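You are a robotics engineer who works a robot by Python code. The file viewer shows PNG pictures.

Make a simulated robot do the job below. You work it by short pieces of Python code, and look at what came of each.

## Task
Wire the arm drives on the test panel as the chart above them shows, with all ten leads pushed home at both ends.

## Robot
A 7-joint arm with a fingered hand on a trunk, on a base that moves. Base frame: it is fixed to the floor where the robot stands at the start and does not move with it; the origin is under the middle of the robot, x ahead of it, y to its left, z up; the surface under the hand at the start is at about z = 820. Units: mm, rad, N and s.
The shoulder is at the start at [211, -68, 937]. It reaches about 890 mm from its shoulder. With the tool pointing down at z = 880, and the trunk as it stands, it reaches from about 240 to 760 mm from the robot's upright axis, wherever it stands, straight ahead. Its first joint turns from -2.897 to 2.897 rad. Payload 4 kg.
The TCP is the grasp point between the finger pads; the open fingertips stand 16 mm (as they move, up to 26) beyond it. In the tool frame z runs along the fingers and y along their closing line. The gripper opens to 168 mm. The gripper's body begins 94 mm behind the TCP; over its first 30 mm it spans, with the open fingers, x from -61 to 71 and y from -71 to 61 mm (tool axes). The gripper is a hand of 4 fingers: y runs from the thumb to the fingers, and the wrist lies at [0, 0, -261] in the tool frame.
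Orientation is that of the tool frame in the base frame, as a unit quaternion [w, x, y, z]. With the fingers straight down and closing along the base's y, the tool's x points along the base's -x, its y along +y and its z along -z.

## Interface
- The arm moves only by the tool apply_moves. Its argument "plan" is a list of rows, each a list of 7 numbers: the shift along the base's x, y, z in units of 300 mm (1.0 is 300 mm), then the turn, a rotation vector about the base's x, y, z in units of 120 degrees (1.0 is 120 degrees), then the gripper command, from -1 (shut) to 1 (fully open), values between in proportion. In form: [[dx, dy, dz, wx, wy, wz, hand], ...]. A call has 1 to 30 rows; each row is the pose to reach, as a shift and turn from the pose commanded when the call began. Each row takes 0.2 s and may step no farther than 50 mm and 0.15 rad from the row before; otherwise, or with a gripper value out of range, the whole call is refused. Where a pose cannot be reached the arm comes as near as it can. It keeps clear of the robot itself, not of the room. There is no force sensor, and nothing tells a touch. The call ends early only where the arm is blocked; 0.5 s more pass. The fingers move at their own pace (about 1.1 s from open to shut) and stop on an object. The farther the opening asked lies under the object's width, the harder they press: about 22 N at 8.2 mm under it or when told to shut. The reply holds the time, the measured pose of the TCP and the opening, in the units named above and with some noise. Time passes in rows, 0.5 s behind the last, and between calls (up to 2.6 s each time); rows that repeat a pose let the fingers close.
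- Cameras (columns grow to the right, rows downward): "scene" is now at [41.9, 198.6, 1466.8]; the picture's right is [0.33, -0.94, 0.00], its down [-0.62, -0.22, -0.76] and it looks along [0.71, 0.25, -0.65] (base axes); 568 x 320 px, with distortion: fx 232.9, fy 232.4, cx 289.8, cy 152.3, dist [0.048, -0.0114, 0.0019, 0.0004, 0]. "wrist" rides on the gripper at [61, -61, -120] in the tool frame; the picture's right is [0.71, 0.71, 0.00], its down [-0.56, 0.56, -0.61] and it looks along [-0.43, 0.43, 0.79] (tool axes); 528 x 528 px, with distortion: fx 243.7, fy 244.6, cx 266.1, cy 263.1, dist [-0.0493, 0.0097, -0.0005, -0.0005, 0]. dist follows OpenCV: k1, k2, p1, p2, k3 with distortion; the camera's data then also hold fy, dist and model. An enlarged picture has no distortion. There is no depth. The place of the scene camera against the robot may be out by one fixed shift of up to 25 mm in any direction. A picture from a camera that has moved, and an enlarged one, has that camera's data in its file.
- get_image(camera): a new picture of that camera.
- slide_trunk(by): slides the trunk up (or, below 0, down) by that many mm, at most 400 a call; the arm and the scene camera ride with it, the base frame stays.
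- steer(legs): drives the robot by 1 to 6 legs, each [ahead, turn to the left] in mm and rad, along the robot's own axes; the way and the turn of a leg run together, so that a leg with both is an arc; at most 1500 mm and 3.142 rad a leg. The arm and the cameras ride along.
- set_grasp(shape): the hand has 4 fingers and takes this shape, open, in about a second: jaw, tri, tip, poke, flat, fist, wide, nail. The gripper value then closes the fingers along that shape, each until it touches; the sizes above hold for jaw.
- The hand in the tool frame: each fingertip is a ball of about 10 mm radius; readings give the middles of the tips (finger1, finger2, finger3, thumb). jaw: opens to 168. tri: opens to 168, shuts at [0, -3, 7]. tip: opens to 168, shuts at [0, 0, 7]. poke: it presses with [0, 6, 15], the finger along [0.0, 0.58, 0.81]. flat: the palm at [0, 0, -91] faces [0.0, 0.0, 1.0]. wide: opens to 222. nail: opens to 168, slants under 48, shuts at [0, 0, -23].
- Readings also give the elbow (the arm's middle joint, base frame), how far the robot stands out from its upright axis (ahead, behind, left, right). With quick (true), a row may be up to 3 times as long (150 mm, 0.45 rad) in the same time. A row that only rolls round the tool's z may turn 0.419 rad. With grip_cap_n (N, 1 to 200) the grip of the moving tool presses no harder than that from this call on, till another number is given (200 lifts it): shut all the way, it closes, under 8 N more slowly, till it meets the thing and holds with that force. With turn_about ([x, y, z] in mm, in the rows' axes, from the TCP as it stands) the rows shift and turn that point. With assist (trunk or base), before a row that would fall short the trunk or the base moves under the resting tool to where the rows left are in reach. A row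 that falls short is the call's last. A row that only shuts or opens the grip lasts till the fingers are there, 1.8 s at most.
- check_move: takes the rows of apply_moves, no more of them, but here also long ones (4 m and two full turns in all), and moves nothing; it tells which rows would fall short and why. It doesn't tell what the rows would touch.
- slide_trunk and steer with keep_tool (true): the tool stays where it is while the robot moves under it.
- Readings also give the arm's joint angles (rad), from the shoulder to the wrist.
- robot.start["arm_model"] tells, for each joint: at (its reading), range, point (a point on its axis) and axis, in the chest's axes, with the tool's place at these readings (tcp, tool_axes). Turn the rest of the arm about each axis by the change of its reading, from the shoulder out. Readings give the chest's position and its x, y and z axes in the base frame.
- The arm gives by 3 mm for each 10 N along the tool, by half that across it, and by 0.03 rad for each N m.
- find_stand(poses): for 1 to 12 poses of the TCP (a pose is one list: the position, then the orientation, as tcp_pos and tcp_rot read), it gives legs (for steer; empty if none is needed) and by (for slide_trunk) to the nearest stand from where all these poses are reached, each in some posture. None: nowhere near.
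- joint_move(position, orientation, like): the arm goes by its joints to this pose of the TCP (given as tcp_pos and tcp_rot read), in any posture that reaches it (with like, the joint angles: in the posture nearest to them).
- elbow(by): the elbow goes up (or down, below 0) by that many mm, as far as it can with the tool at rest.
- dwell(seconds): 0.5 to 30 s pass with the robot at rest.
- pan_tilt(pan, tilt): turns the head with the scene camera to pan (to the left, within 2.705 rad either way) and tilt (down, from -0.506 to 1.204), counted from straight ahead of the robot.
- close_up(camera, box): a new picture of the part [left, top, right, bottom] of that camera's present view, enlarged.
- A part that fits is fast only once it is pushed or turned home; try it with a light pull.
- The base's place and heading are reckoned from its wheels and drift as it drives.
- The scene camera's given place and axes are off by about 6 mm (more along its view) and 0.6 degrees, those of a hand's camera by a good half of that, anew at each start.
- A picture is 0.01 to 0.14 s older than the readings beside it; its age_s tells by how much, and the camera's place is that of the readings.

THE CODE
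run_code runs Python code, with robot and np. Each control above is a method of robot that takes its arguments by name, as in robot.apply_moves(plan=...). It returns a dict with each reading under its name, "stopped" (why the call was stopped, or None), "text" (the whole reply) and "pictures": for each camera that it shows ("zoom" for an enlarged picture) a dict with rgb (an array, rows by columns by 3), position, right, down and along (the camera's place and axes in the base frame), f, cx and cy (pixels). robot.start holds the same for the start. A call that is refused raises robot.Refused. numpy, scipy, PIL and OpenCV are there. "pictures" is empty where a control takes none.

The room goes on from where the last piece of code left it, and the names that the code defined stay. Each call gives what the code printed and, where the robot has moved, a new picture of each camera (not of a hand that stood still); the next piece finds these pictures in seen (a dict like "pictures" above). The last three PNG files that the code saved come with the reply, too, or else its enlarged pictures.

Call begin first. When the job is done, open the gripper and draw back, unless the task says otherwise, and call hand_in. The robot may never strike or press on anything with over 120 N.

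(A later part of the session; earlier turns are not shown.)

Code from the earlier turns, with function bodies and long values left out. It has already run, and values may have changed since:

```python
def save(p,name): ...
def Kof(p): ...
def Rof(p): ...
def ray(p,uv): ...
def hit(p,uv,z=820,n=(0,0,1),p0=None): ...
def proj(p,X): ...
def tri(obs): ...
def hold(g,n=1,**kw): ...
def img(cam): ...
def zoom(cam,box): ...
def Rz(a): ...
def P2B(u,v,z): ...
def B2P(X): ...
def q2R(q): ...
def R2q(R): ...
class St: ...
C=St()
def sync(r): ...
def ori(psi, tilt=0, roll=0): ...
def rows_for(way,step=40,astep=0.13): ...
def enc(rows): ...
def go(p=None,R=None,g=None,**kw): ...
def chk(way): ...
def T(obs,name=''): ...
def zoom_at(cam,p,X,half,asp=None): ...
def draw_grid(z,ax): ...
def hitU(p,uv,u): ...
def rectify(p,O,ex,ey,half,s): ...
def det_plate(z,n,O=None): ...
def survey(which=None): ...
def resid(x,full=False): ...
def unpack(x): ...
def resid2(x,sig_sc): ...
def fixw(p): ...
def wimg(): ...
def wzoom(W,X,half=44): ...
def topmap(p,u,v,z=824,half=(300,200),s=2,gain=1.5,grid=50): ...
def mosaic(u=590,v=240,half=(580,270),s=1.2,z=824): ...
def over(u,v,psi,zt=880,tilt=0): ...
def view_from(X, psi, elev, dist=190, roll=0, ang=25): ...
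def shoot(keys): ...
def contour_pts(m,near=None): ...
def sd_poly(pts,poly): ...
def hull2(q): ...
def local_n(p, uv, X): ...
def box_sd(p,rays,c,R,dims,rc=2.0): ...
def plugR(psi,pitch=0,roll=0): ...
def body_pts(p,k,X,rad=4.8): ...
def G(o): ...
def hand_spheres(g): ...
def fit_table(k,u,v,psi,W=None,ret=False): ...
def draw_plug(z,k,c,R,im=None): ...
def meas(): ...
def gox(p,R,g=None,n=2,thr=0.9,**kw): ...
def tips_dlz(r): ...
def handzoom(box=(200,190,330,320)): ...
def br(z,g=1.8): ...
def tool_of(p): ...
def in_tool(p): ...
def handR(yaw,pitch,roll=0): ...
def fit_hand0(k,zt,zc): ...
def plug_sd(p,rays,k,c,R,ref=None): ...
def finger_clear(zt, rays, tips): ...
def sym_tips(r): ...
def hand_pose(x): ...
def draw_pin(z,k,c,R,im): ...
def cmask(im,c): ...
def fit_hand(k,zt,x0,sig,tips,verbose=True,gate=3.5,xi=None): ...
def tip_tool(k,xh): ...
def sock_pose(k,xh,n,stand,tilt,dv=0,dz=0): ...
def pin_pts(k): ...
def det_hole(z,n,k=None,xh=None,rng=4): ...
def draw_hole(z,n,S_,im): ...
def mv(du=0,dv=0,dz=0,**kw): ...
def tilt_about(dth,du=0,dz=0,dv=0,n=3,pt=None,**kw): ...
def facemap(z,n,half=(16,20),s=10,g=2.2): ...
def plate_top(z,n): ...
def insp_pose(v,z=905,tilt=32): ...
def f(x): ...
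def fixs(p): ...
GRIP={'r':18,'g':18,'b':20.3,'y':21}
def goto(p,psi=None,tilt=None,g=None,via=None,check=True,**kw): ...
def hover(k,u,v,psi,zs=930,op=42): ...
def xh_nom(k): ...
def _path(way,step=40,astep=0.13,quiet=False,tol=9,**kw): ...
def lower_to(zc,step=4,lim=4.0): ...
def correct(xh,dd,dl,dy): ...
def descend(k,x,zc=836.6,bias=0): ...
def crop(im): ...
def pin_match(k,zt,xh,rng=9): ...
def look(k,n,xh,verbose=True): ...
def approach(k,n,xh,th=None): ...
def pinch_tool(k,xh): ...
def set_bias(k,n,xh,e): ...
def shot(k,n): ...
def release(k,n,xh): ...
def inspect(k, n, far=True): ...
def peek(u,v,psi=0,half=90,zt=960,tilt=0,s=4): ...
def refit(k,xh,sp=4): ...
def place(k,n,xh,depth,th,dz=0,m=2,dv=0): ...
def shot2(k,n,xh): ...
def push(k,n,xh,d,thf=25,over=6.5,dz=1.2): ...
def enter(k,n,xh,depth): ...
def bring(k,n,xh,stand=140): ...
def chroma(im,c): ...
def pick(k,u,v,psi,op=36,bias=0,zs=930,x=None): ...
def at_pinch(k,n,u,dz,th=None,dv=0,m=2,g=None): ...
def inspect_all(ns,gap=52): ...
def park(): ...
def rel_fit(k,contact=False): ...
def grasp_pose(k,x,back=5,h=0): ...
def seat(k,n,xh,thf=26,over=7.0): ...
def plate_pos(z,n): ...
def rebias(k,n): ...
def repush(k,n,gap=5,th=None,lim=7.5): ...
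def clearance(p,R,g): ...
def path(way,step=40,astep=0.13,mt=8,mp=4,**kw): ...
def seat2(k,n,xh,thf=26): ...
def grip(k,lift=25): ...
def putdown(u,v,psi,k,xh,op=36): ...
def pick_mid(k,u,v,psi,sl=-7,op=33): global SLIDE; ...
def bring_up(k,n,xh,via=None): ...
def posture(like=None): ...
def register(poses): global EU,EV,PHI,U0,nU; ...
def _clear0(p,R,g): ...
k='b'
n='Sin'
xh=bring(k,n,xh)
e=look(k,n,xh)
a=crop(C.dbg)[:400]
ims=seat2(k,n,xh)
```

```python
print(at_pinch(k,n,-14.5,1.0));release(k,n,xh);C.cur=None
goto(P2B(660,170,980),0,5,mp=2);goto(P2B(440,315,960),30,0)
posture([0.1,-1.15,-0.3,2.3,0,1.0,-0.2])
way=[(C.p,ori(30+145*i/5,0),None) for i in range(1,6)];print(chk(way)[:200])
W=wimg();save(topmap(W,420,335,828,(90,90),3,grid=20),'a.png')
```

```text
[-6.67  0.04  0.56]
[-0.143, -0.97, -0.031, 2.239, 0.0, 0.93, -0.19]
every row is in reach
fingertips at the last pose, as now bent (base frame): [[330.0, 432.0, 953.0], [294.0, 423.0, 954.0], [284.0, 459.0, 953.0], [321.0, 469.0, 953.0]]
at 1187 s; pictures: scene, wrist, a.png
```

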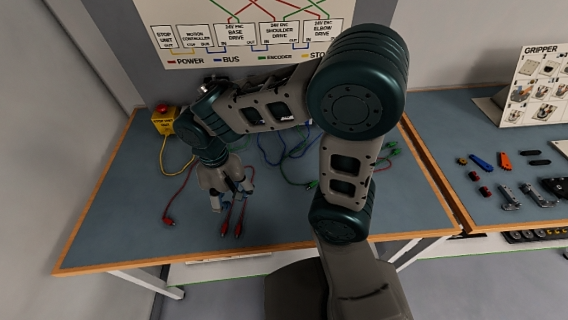

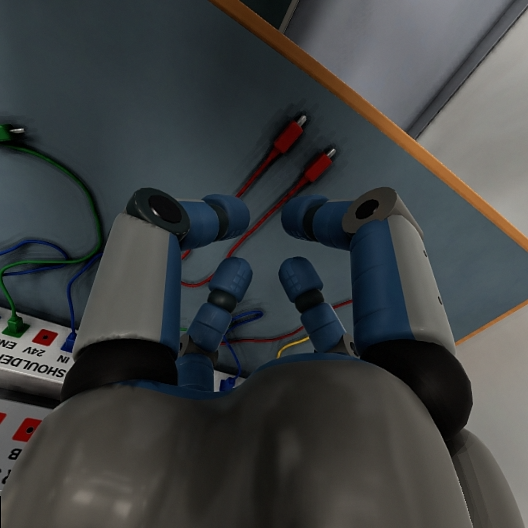

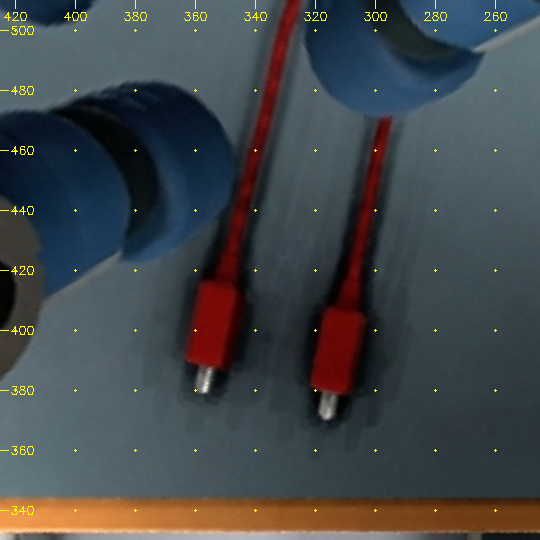

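```python
k='r';xh=pick(k,393,313,170,op=33)
goto(P2B(440,290,960),120,0,step=15);goto(P2B(520,220,1020),40,5,step=15);goto(P2B(610,135,960),0,14,step=15)
n='S24';C.cur=n;xh=bring(k,n,xh);save(C.bim,'a.png');print(C.last['joint angles'])
```

```text
plug r [393.84 313.62 168.82] inl 0.81
hand [23.54 -1.65 11.45  0.16  0.   -0.03] n 312 inl 0.90 tip [47.04 -1.58 11.45]
tcp z 837.6 [6.9 6.1 7.5 7. ]
[[-12.8, 12.8, 6.7], [13.5, 13.2, 7.2], [13.2, -13.2, 6.7], [-13.1, -12.7, 5.2]]
hand [21.57 -0.22 11.47  0.96 -0.09 -0.17] n 147 inl 0.88 tip [45.07  0.17 11.5 ]
refit [21.47 -0.25 11.73  0.43 -1.94 -0.08] shift [-1 -3] 2.75 tip [44.96 -0.08 12.52]
tip-hole [-13.28  -1.18  -0.4 ] off [-1.42  1.5 ] r-c [ 0.35 -2.6   0.76] sc 28 1.00
tip-hole [-8.27  0.01  0.16] off [-0.33 -0.33] r-c [ 0.81 -1.51 -0.77] sc 22 0.82
tip-hole [-6.19  0.02  0.77] off [ 1. -1.] r-c [-1.11 -0.15  0.3 ] sc 23 0.70
tip-hole [-4.33 -0.05 -0.4 ] off [ 0.   -0.17] r-c [-0.36 -1.2   0.13] sc 20 0.71
tip-hole [-2.58 -0.08  0.12] off [ 0.83 -0.58] r-c [-0.86 -0.45  0.07] sc 18 0.64
bias [-0.15 -1.28  0.25]
tip-hole [0.53 0.32 1.14] off [ 0.5  -0.42] r-c [-1.64 -0.42  1.62] sc 6 0.33
tip-hole [2.41 0.45 0.47] off [ 0.08 -0.67] r-c [-1.54 -0.51  0.57] sc 8 0.16
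bias [-0.53 -0.94  0.55]
[0.18, -0.501, 0.604, 1.775, 0.094, 0.515, -0.51]
at 1222 s; pictures: scene, wrist, b.png, a.png
```

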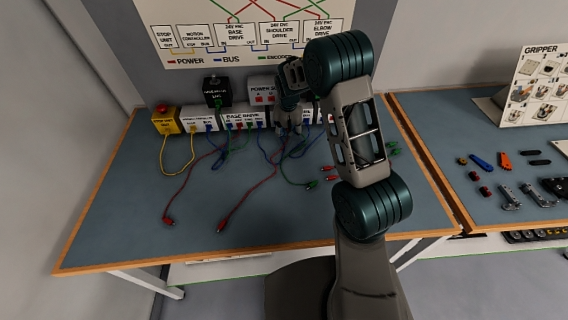

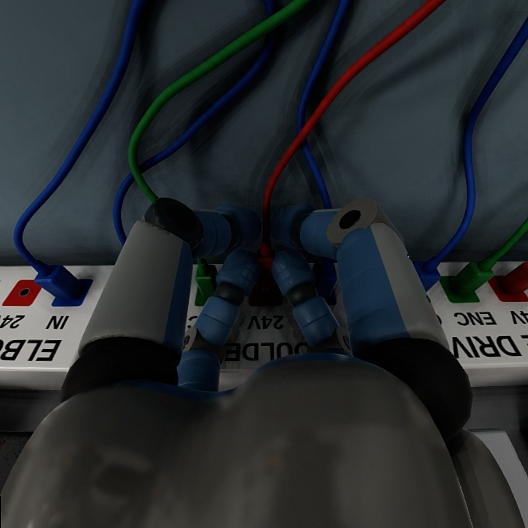

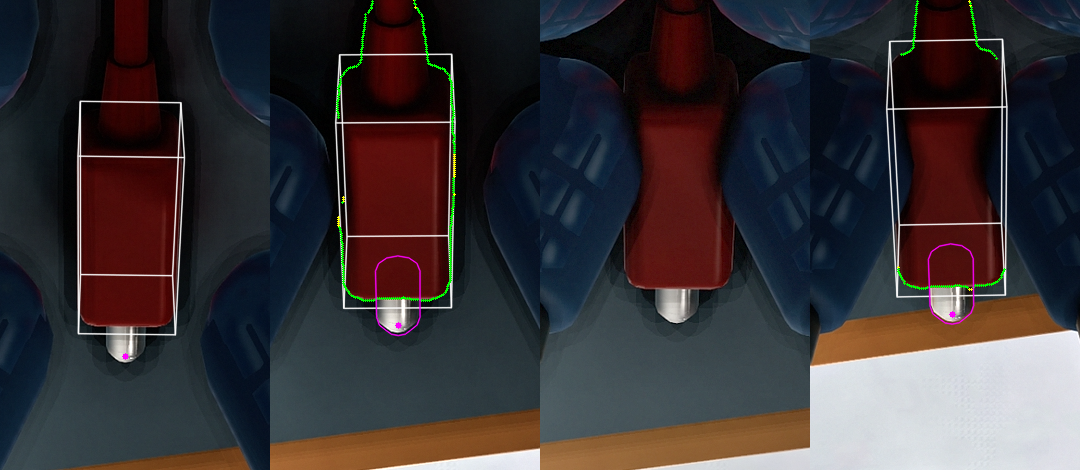

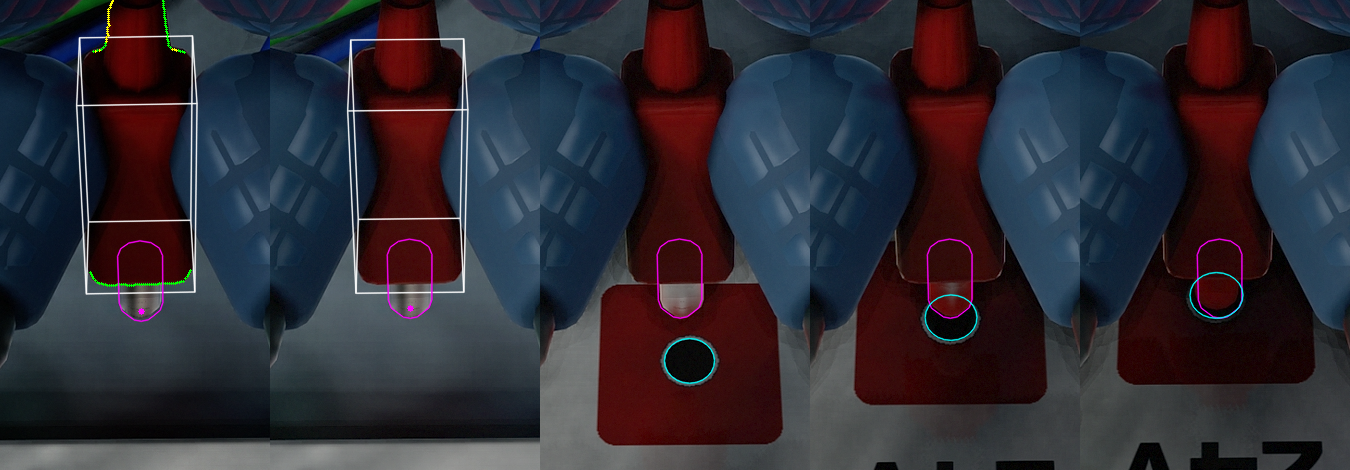

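```python
def seat_r(k,n,xh,thf=25):
    d=C.depth+1.5;e=place(k,n,xh,d,thf,0.0,m=8);print('pivot',e);ims=[shot(k,n)]
    for d in[7.5,10,12.5]: e=place(k,n,xh,d,thf,-0.3);print(d,e);ims.append(shot(k,n))
    return ims
ims=seat_r(k,n,xh);print(C.neutral);save(np.hstack(ims),'a.png')
```

```text
pivot [-2.13 -0.37 -1.31]
7.5 [-2.62 -0.46 -1.91]
10 [-4.03 -0.96 -1.41]
12.5 [-6.52 -0.64 -1.31]
[-0.38 -0.83 -0.07]
at 1229 s; pictures: scene, wrist, a.png
```

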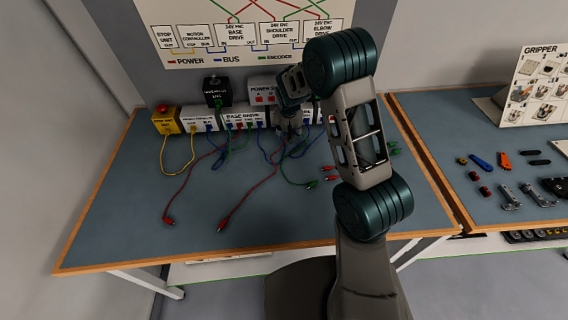

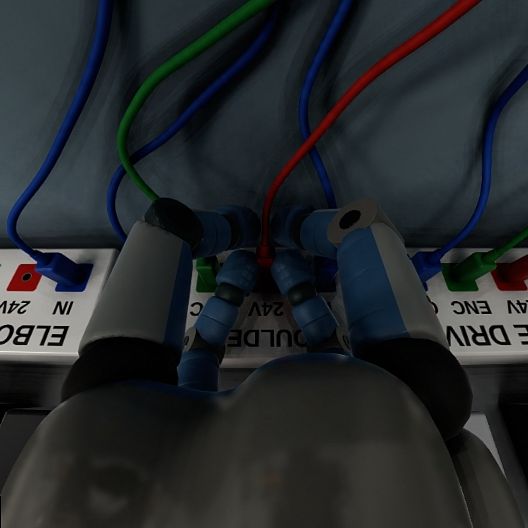

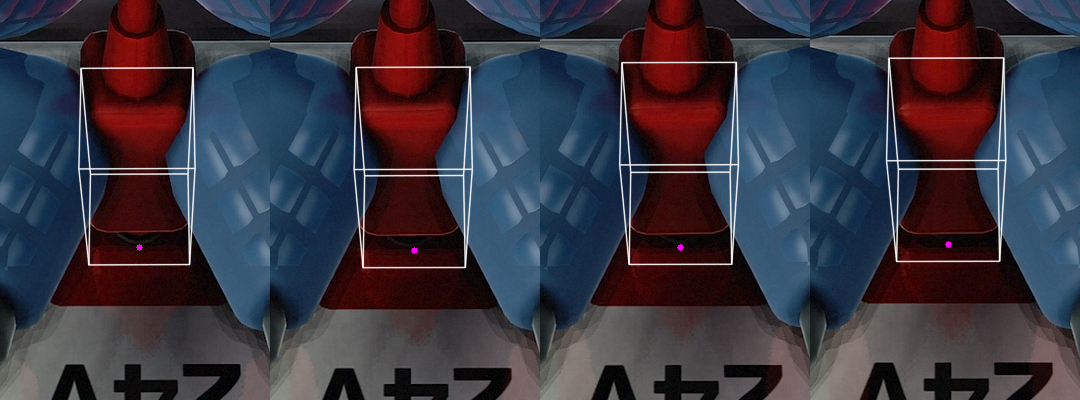

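```python
ims=[]
for d,dz in[(7.5,0.5),(7.5,2.2),(10,2.2),(12.5,2.2),(15,2.2)]:
    e=place(k,n,xh,d,25,dz);print(d,e);ims.append(shot(k,n))
    if e[0]<-7: break
save(np.hstack(ims),'a.png')
```

```text
7.5 [-1.96 -0.38 -1.11]
7.5 [-2.92  0.18 -1.01]
10 [-3.62 -1.32 -1.11]
12.5 [-5.27 -0.14 -2.11]
15 [-4.    0.31 -2.21]
at 1235 s; pictures: scene, wrist, a.png
```

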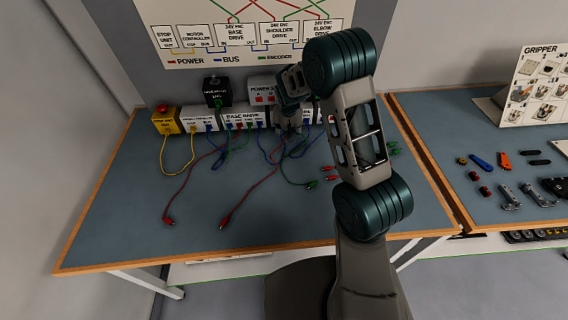

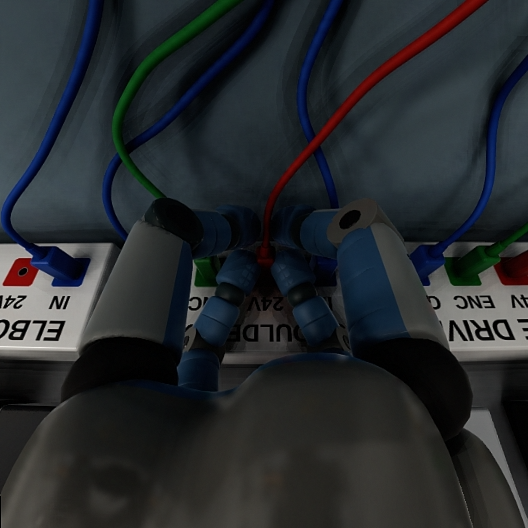

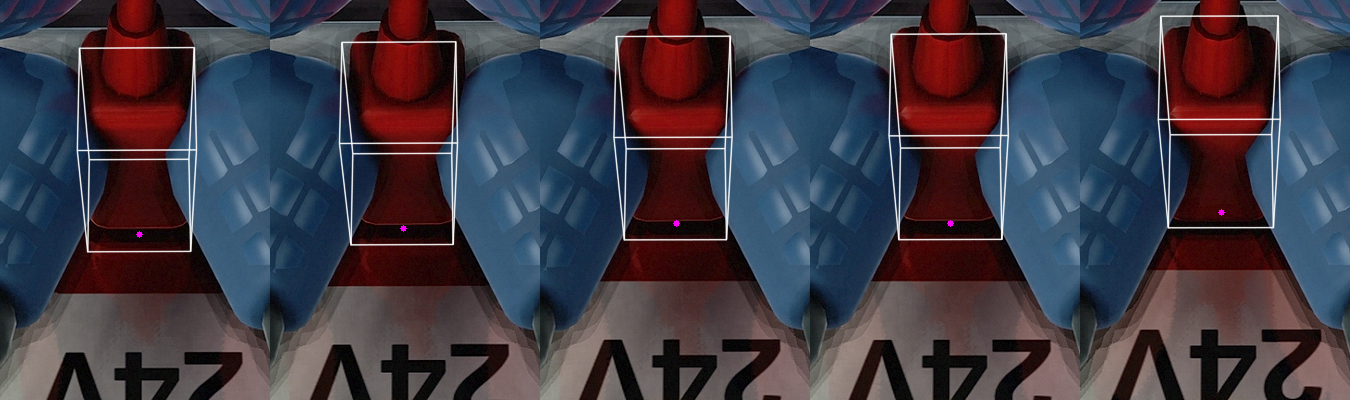

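```python
print(place(k,n,xh,16.5,25,2.2));release(k,n,xh);C.cur=None
goto(P2B(660,100,980),0,5,mp=2);goto(P2B(640,-200,960),-40,0);posture()
k='g';xh=pick(k,674,-268,-68,op=33)
goto(P2B(690,-180,900),-30,5,step=15)
n='Eenc';C.cur=n;xh=bring(k,n,xh);save(C.bim,'a.png');print(C.last['joint angles'])
```

```text
[-5.28  0.02 -2.21]
[0.482, -0.026, 0.305, 1.813, -0.007, 1.025, -0.532]
plug g [ 676.53 -269.68  -70.38] inl 0.94
hand [23.73 -1.24 11.45 -0.2  -0.   -0.03] n 342 inl 0.82 tip [51.73 -1.34 11.45]
tcp z 837.3 [5.4 7.7 6.  5.1]
[[-13.1, 12.4, 6.6], [13.9, 13.7, 7.5], [13.7, -14.0, 8.0], [-12.5, -12.2, 6.6]]
hand [21.78 -0.64 11.47 -1.7  -0.09  0.17] n 170 inl 0.76 tip [49.76 -1.48 11.51]
refit [21.65 -0.57 11.45 -0.53 -0.    0.13] shift [2 1] 2.21 tip [49.65 -0.83 11.46]
tip-hole [-14.45   0.87   1.03] off [-0.08 -0.25] r-c [-1.56  0.78  0.85] sc 53 1.00
tip-hole [-9.48  0.3  -0.14] off [-0.25 -0.75] r-c [-2.55  0.91  0.52] sc 50 1.00
tip-hole [-5.92 -0.15 -0.09] off [-0.08 -1.25] r-c [-2.2   0.93 -0.23] sc 51 0.96
tip-hole [-3.86 -1.39 -0.36] off [0.5  0.25] r-c [-0.88  0.14  0.17] sc 44 0.82
tip-hole [-2.03  0.35  0.77] off [ 0.58 -1.92] r-c [-2.15  0.54 -0.12] sc 46 0.65
tip-hole [-3.01  0.6   0.11] off [-0.25  0.17] r-c [-0.12  0.33  0.98] sc 50 0.73
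tip-hole [-1.53 -0.82 -0.12] off [0.42 0.67] r-c [-0.17  0.17  1.57] sc 48 0.69
tip-hole [-3.08  0.37 -0.6 ] off [-0.17 -0.25] r-c [-1.07 -0.05  0.46] sc 53 0.79
bias [-0.89  0.12  0.6 ]
tip-hole [ 0.54 -0.08  0.26] off [-0.92  0.17] r-c [-1.   -1.03  1.17] sc 40 0.63
tip-hole [ 3.76 -0.21 -0.56] off [ 1.08 -1.25] r-c [-2.88  0.78 -0.45] sc 35 0.30
bias [-1.23 -0.08  0.27]
[0.367, -0.161, 0.63, 1.709, -0.049, 0.616, -0.97]
at 1276 s; pictures: scene, wrist, b.png, a.png
```

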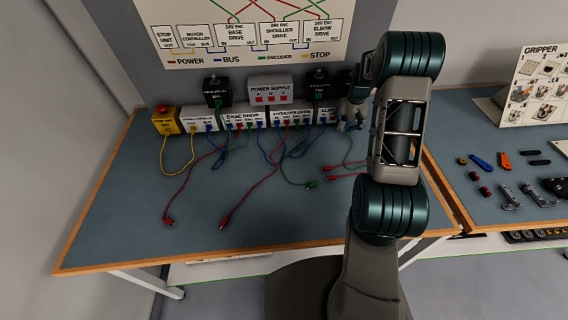

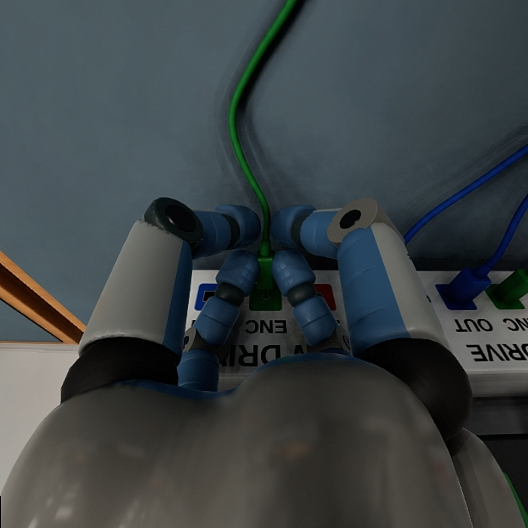

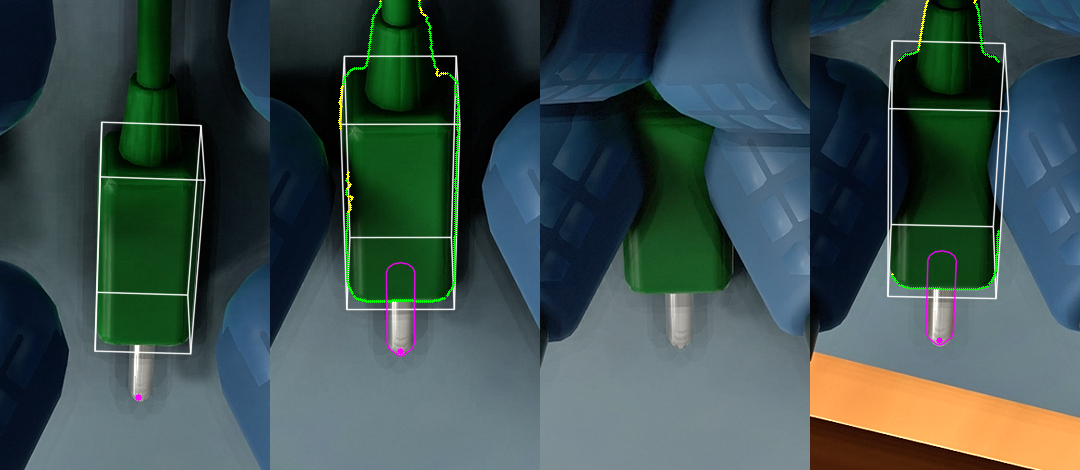

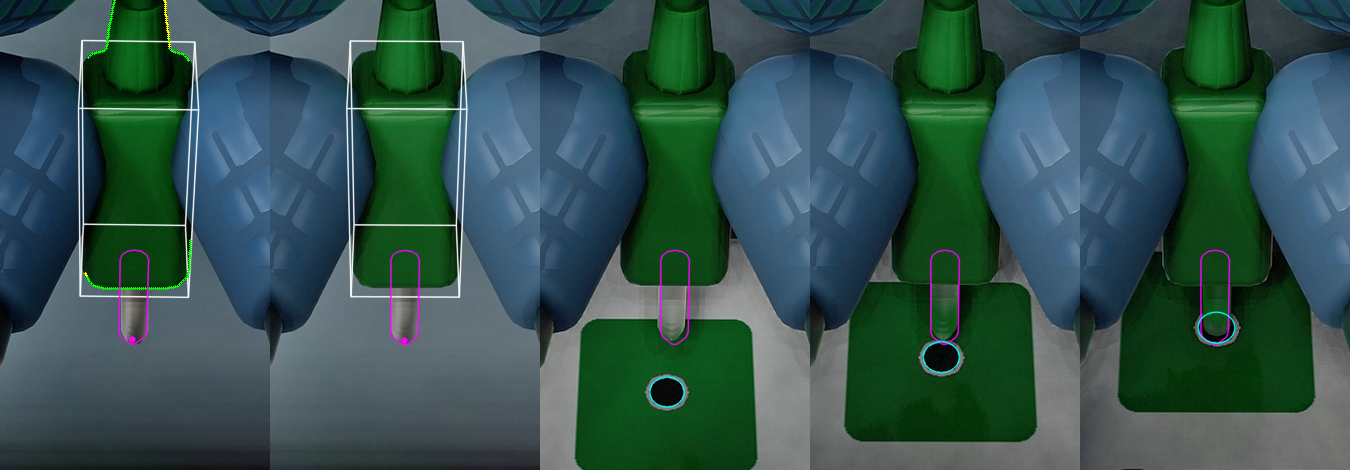

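```python
print(k,n,C.cur)
ims=seat2(k,n,xh);save(np.hstack(ims),'a.png')
```

```text
g Eenc Eenc
pivot [-1.17  0.25 -0.93]
neutral [-0.88  0.25  0.72] 11.0 [-2.9 -0.7 -0.9] 12 [-3.6 -0.4 -1.3]
rebias [-0.92 -0.51  0.41] plate -1.17 0.81 0.45 0.5
(-27.5, array([ 0.7, -0.4,  0.5])) (-24.5, array([-2.6,  0.4, -1.2])) (-21.5, array([0.2, 0.2, 0.4])) (-19.5, array([-2.7, -0.7, -0.3])) (-17.5, array([-1.5,  0.6,  0. ])) (-15.5, array([-3.2,  0.3, -0.8]))
at 1295 s; pictures: scene, wrist, a.png
```

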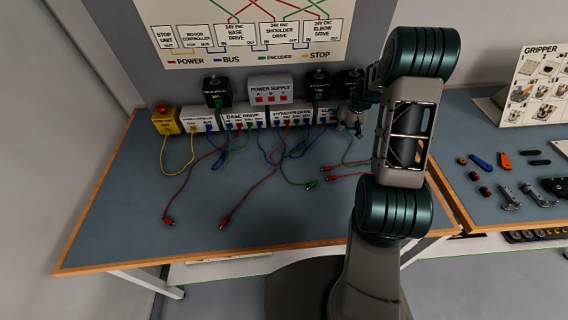

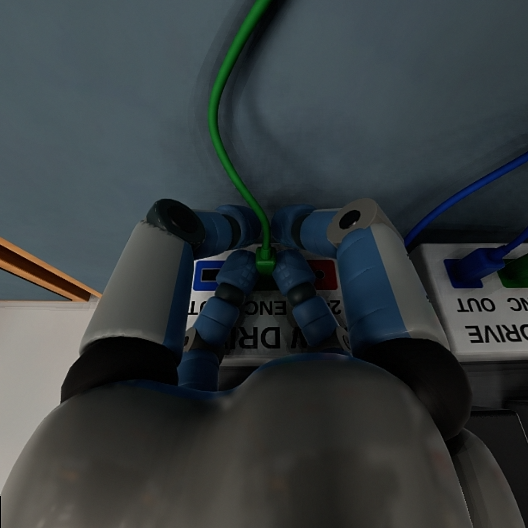

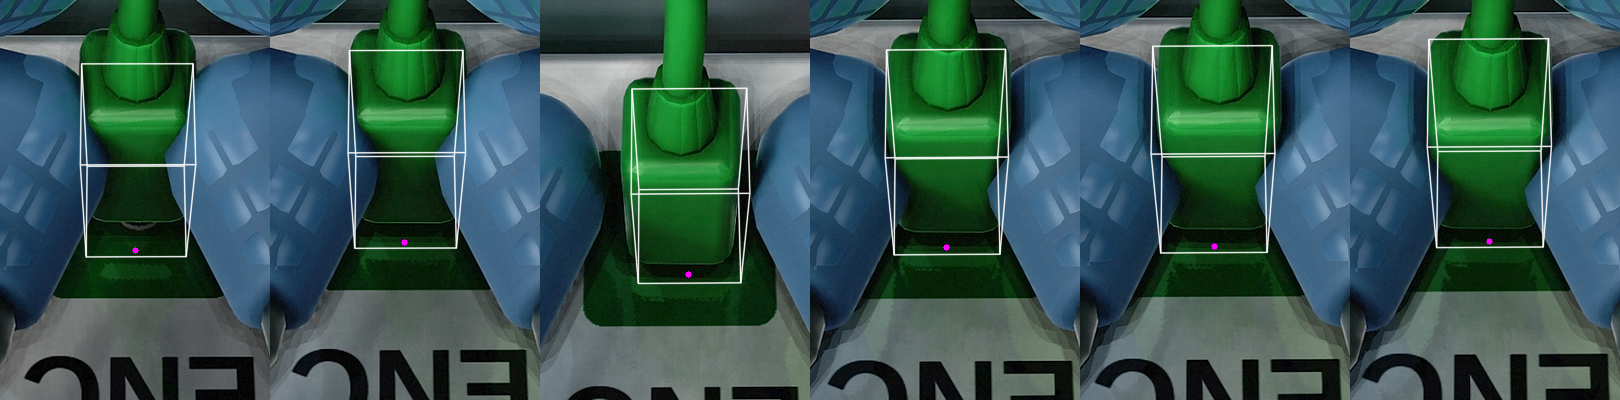

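```python
ims=[]
for u_ in [-14,-12.5]:
    e=at_pinch(k,n,u_,1.0);print(u_,e.round(1));ims.append(shot(k,n))
print(tips_dlz(C.last).round(1))
save(np.hstack(ims),'a.png')
```

```text
-14 [-3.8 -0.8  0.3]
-12.5 [-5.  -0.6 -0.1]
[[-12.3  13.    6.7]
 [ 12.6  12.4   6.4]
 [ 12.7 -12.4   6.1]
 [-13.2 -12.7   6.5]]
at 1298 s; pictures: scene, wrist, a.png
```

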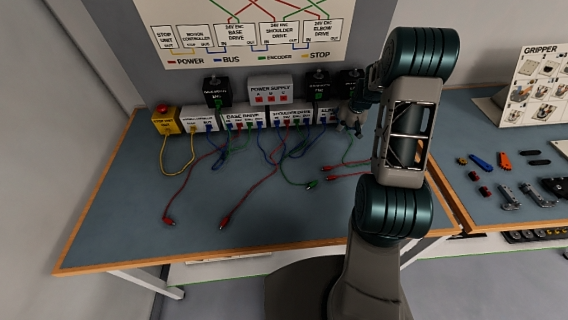

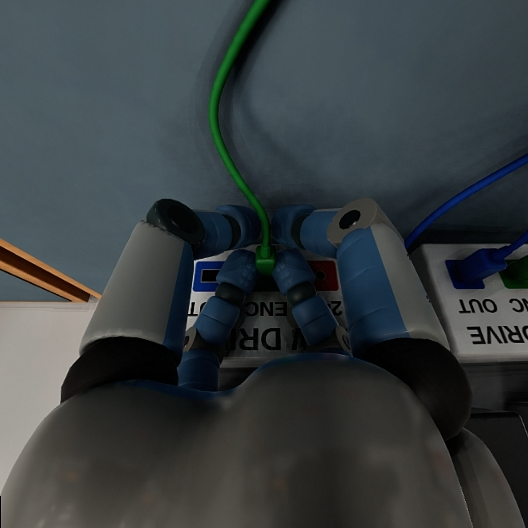

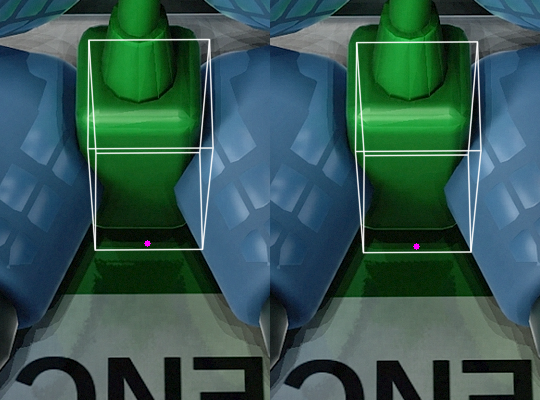

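```python
def repush2(k,n,u0=-33,dz=0.6,lim=7.0,uend=-20,dv=0):
    e=B2P(np.array(C.last['tcp_pos'])-C.p)[0]-C.neutral[0]
    if e<-1.5: mv(e+1.0,0,0,tol=12)
    go(g=G(GRIP[k]+15),mp=-10,quiet=True,tol=12)
    at_pinch(k,n,u0,3,dv=dv);at_pinch(k,n,u0,-0.3,dv=dv);rebias(k,n);at_pinch(k,n,u0,-0.3,dv=dv);ims=[shot(k,n)]
    go(g=G(GRIP[k]-2),mp=-10,quiet=True);robot.dwell(seconds=0.5);u_=u0+2
    while True:
        e=at_pinch(k,n,u_,dz,dv=dv);print(u_,e.round(1),'pinch %.1f'%np.linalg.norm(tips_dlz(C.last)[1]-tips_dlz(C.last)[2]));ims.append(shot(k,n))
        if u_>=uend or e[0]<C.neutral[0]-lim: break
        u_=min(u_+2.5,uend)
    return ims
ims=repush2(k,n);save(np.hstack(ims[:1]+ims[-5:]),'a.png')
```

```text
rebias [-0.63 -0.92  0.19] plate -0.83 0.62 0.48 0.52
-31 [-0.2 -0.6  0.7] pinch 27.0
-28.5 [-2.   0.2 -0.3] pinch 26.0
-26.0 [-3.4 -0.4 -0.5] pinch 26.0
-23.5 [-6.5 -0.3 -0.3] pinch 26.0
-21.0 [-4.2  0.7 -0.1] pinch 26.0
-20 [-4.9 -0.6 -1.3] pinch 26.0
at 1313 s; pictures: scene, wrist, a.png
```

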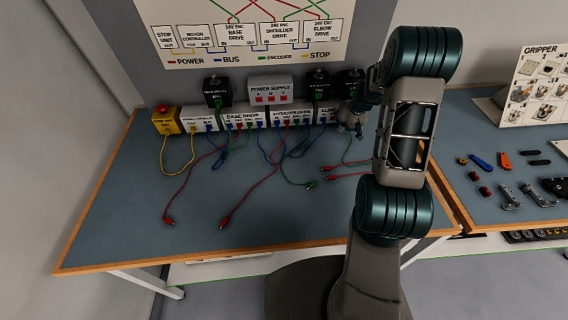

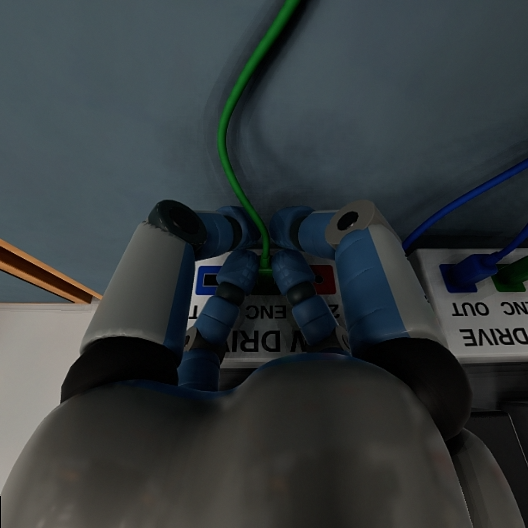

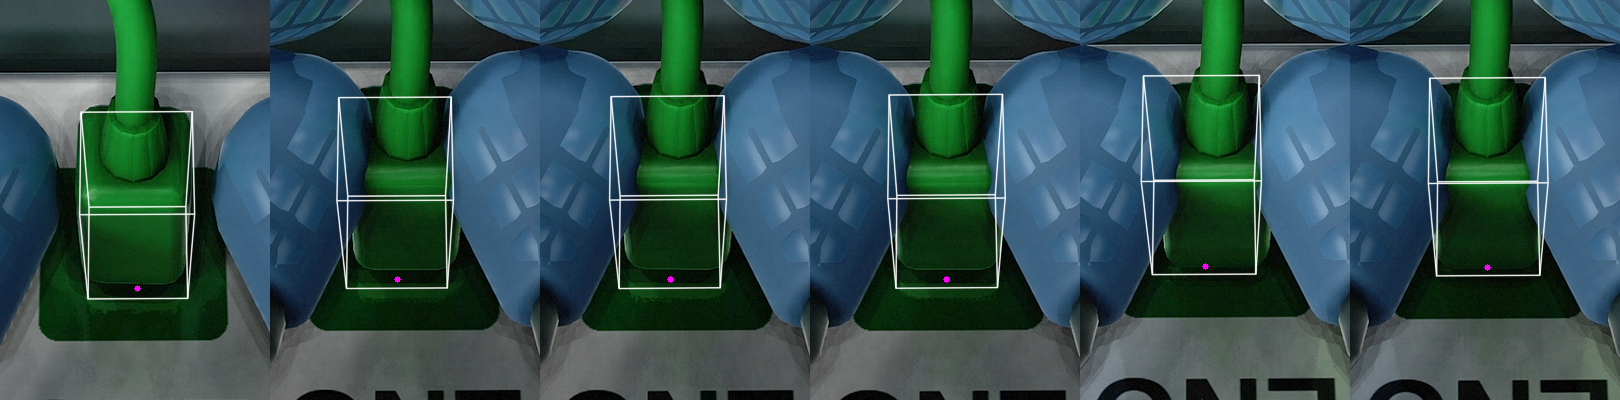

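```python
im=release(k,n,xh);C.cur=None;save(im,'b.png')
goto(P2B(660,-100,985),0,5,mp=2)
a=peek(610,-20,half=130,s=3,zt=1000);b=peek(640,-200,half=130,s=3,zt=1000)
save(np.hstack([a,b]),'a.png')
```

```text
at 1323 s; pictures: scene, wrist, b.png, a.png
```

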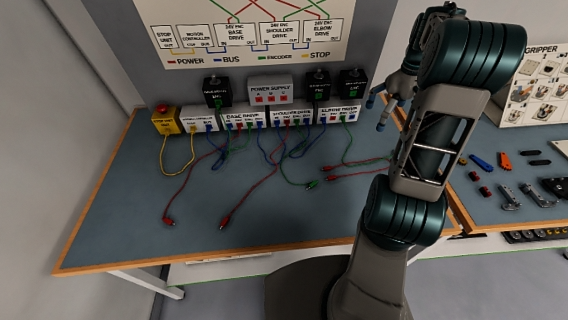

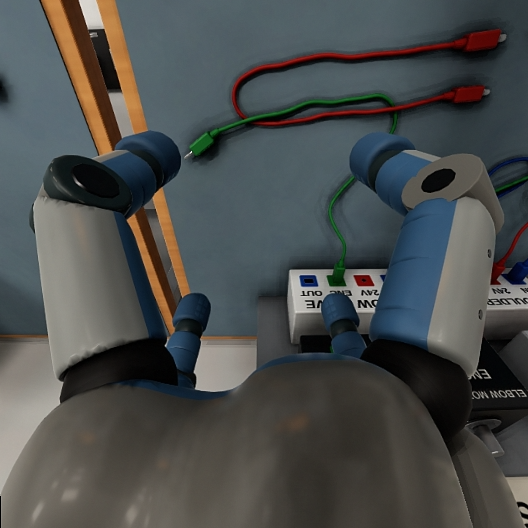

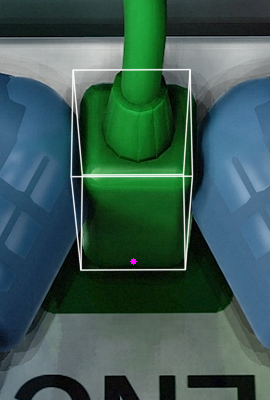

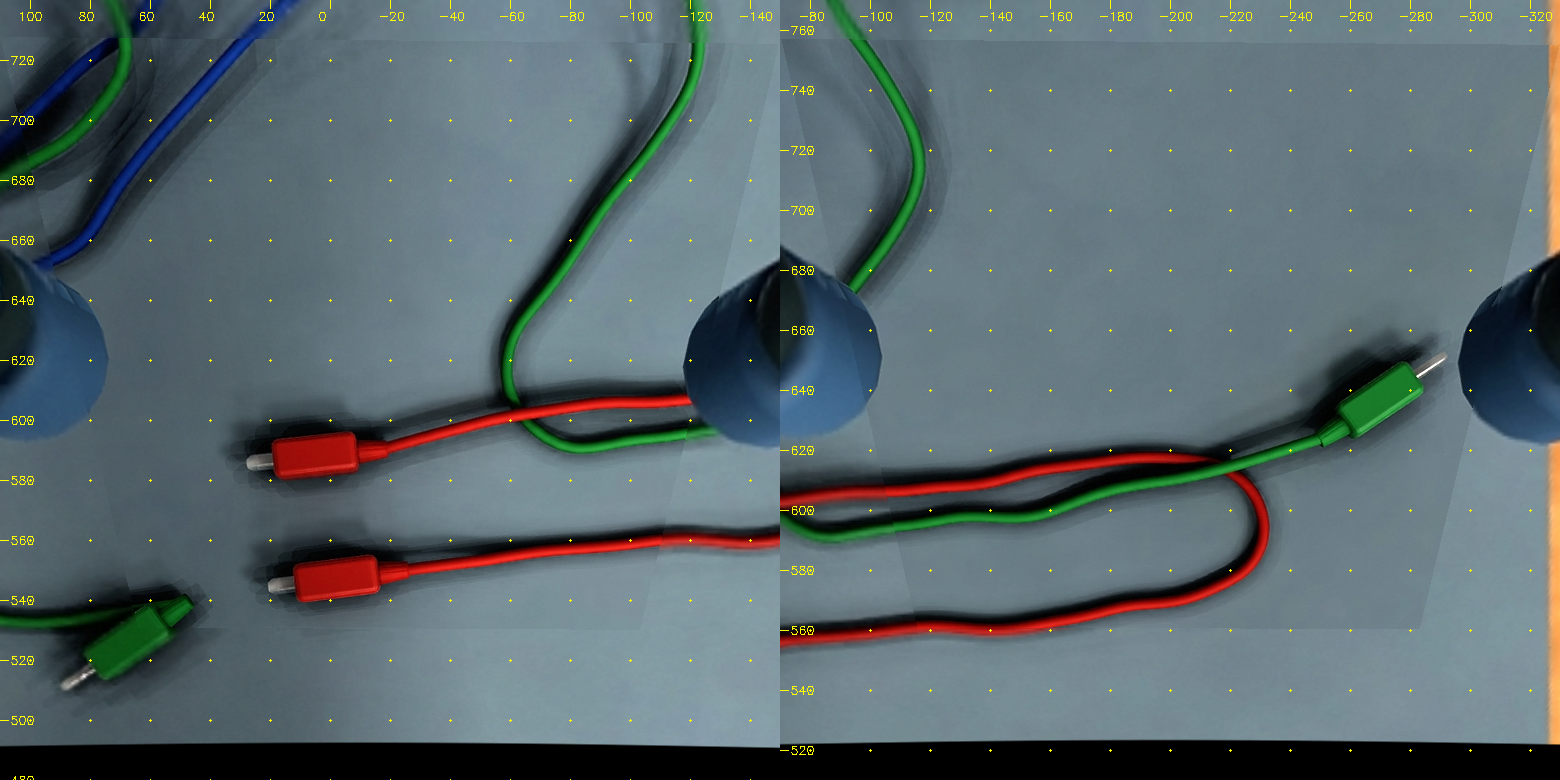

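```python
k='r';xh=pick(k,588,5,97,op=33);print(xh)
```

```text
plug r [588.63   4.25  95.96] inl 0.95
hand [23.02 -1.69 11.45  0.47 -0.   -0.04] n 324 inl 0.79 tip [46.52 -1.5  11.45]
hand [24.72 -0.68 11.45 -0.15 -0.   -0.04] n 357 inl 0.90 tip [48.22 -0.74 11.45]
tcp z 837.3 [6.7 6.8 6.8 7.1]
[[-13.1, 12.8, 5.9], [13.7, 13.7, 7.2], [14.6, -13.6, 6.0], [-13.2, -12.3, 6.9]]
hand [20.78 -0.1  11.46  3.29 -0.06  0.04] n 160 inl 0.56 tip [44.24  1.24 11.48]
[20.78 -0.1  11.46  3.29 -0.06  0.04]
at 1340 s; pictures: scene, wrist, b.png
```

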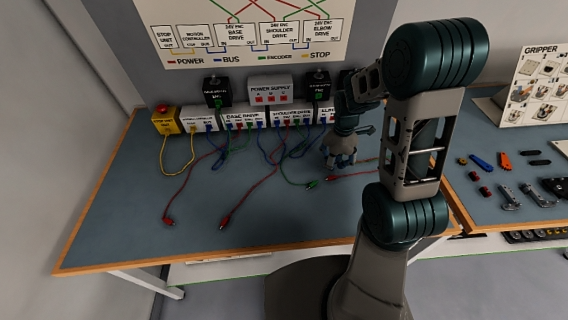

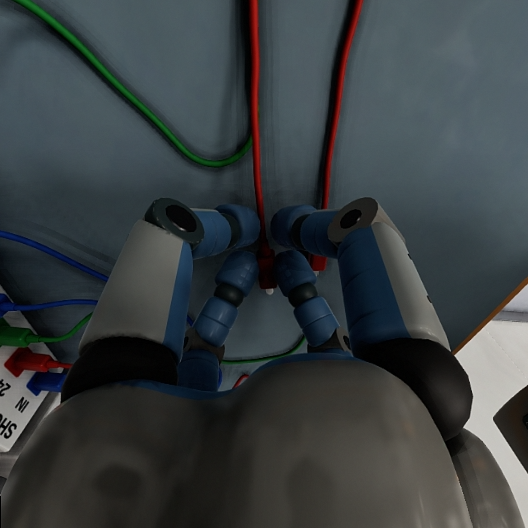

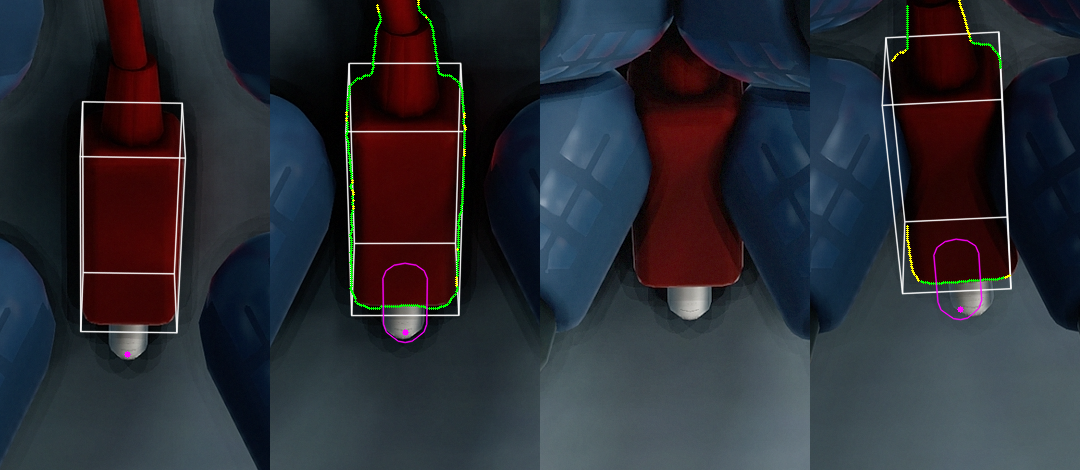

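```python
goto(P2B(600,-30,915),step=15);goto(P2B(625,-60,915),20,step=15)
n='E24';C.cur=n;xh=bring(k,n,xh);save(C.bim,'a.png')
```

```text
refit [20.87  0.35 11.65  4.72 -1.53  0.18] shift [-2 -3] 3.01 tip [44.28  2.29 12.28]
tip-hole [-12.35  -0.81  -1.25] off [ 0.17 -0.58] r-c [ 0.41 -0.63 -1.7 ] sc 36 1.00
tip-hole [-9.24  1.24  0.85] off [0.   1.25] r-c [0.32 0.44 0.9 ] sc 41 0.82
tip-hole [-5.71 -0.34 -0.04] off [ 0.08 -0.08] r-c [ 1.17  0.15 -0.79] sc 37 0.74
tip-hole [-4.22 -0.47 -0.38] off [-0.33  0.75] r-c [ 0.86 -0.73 -0.29] sc 34 0.71
tip-hole [-2.5   0.39  0.13] off [-0.42  1.  ] r-c [ 0.59 -0.41  0.25] sc 36 0.64
bias [ 0.48  0.02 -0.68]
tip-hole [ 0.58 -0.29  0.92] off [-0.25 -1.58] r-c [-0.57 -0.61 -0.92] sc 25 0.41
tip-hole [ 2.99 -0.5   0.71] off [0.25 0.25] r-c [-0.78 -0.5   0.96] sc 17 0.09
bias [ 0.41 -0.4  -0.33]
at 1356 s; pictures: scene, wrist, a.png
```

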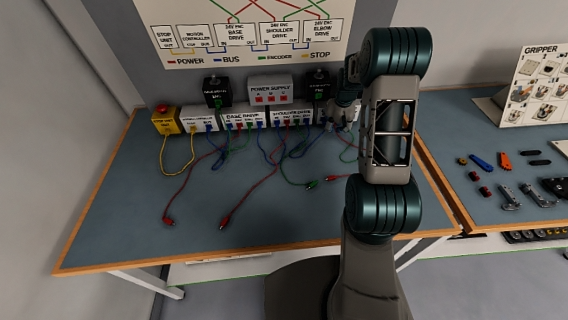

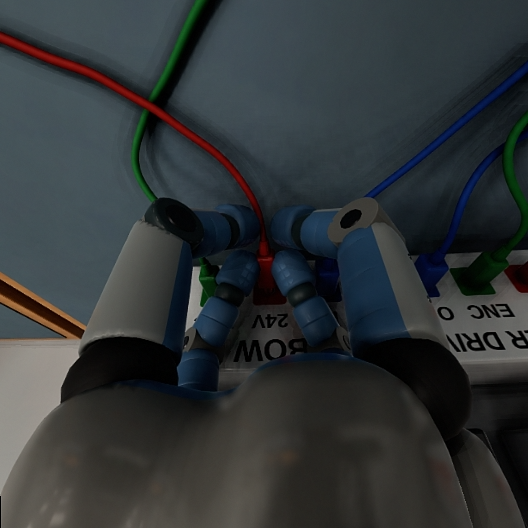

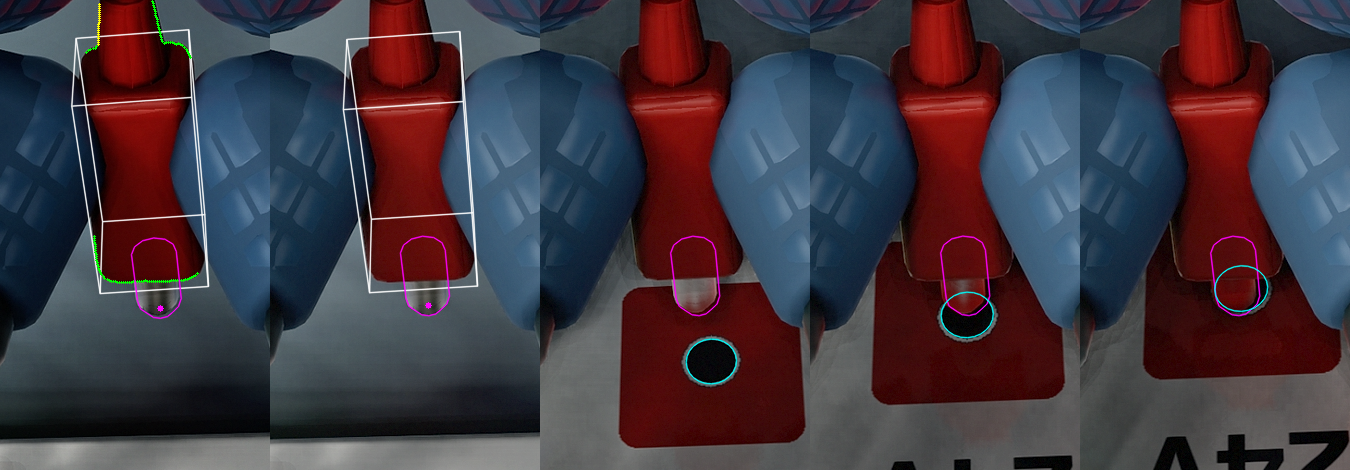

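```python
def seat_red(k,n,xh,dz=1.9,ds=(7.5,10,12.5,15)):
    e=place(k,n,xh,C.depth+1.5,25,dz,m=8);print('neutral',C.neutral.round(1),'pivot',e.round(1));ims=[shot(k,n)]
    for d in ds:
        e=place(k,n,xh,d,25,dz);print(d,e.round(1));ims.append(shot(k,n))
        if e[0]<C.neutral[0]-6.5: break
    return ims
ims=seat_red(k,n,xh);save(np.hstack(ims),'a.png')
```

```text
neutral [ 0.7 -0.1  0. ] pivot [-0.1  0.   0. ]
7.5 [-2.3 -1.1 -0.5]
10 [-3.6  0.2 -0.7]
12.5 [-4.3  0.1 -1.1]
15 [-5.2  0.1 -2.2]
at 1364 s; pictures: scene, wrist, a.png
```

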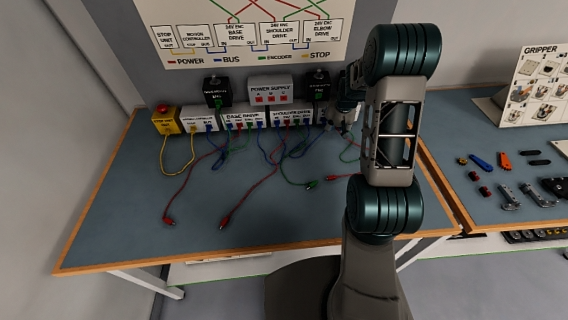

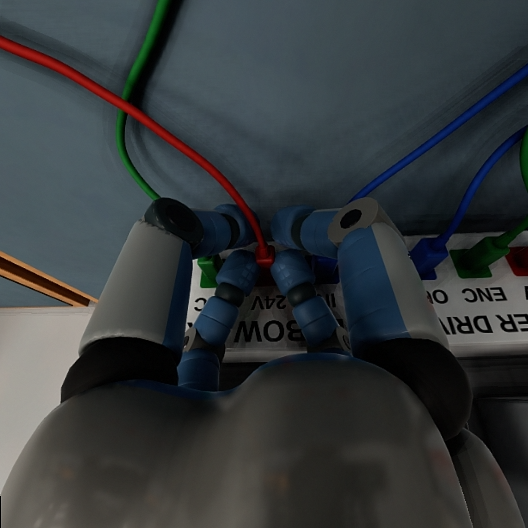

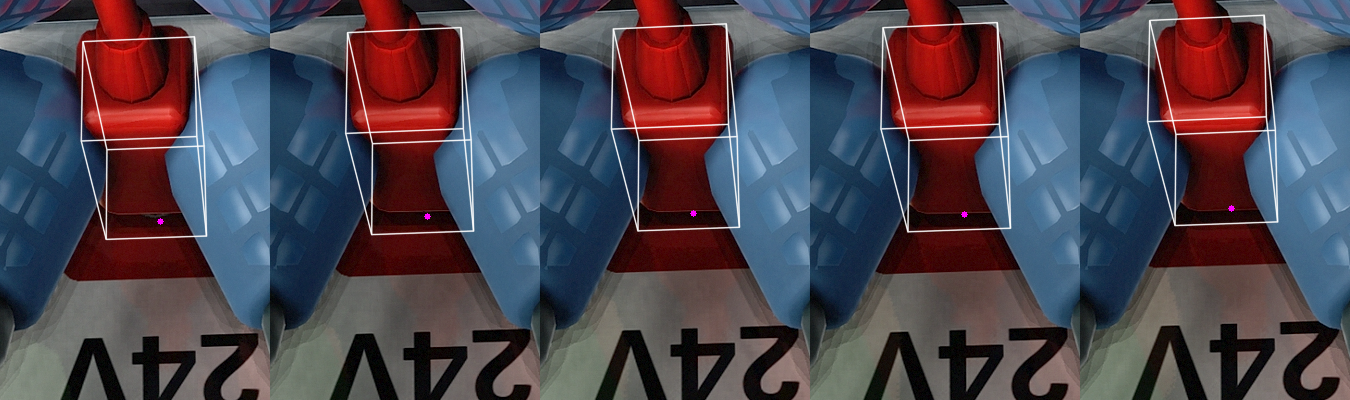

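```python
ims=[]
for d in (16.5,18):
    e=place(k,n,xh,d,25,2.4);print(d,e.round(1));ims.append(shot(k,n))
    if e[0]<C.neutral[0]-7.5: break
save(np.hstack(ims),'a.png')
```

```text
16.5 [-4.4  0.  -0.2]
18 [-5.5 -0.  -0.5]
at 1366 s; pictures: scene, wrist, a.png
```

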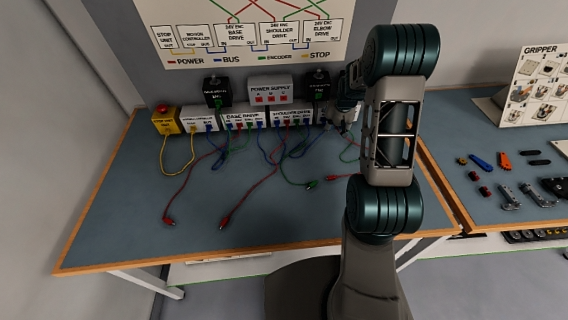

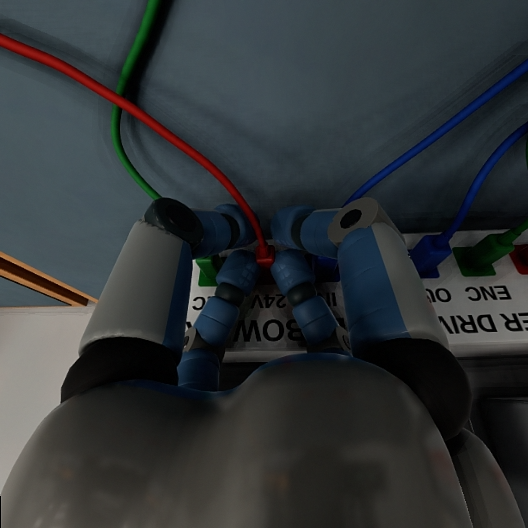

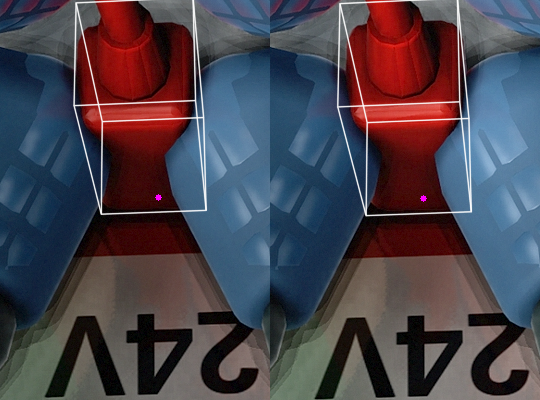

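```python
im=release(k,n,xh);C.cur=None;save(im,'b.png')
goto(P2B(660,-70,985),0,5,mp=2)
a=peek(610,-40,half=130,s=3,zt=1000);b=peek(640,-220,half=130,s=3,zt=1000)
save(np.hstack([a,b]),'a.png')
```

```text
at 1375 s; pictures: scene, wrist, b.png, a.png
```

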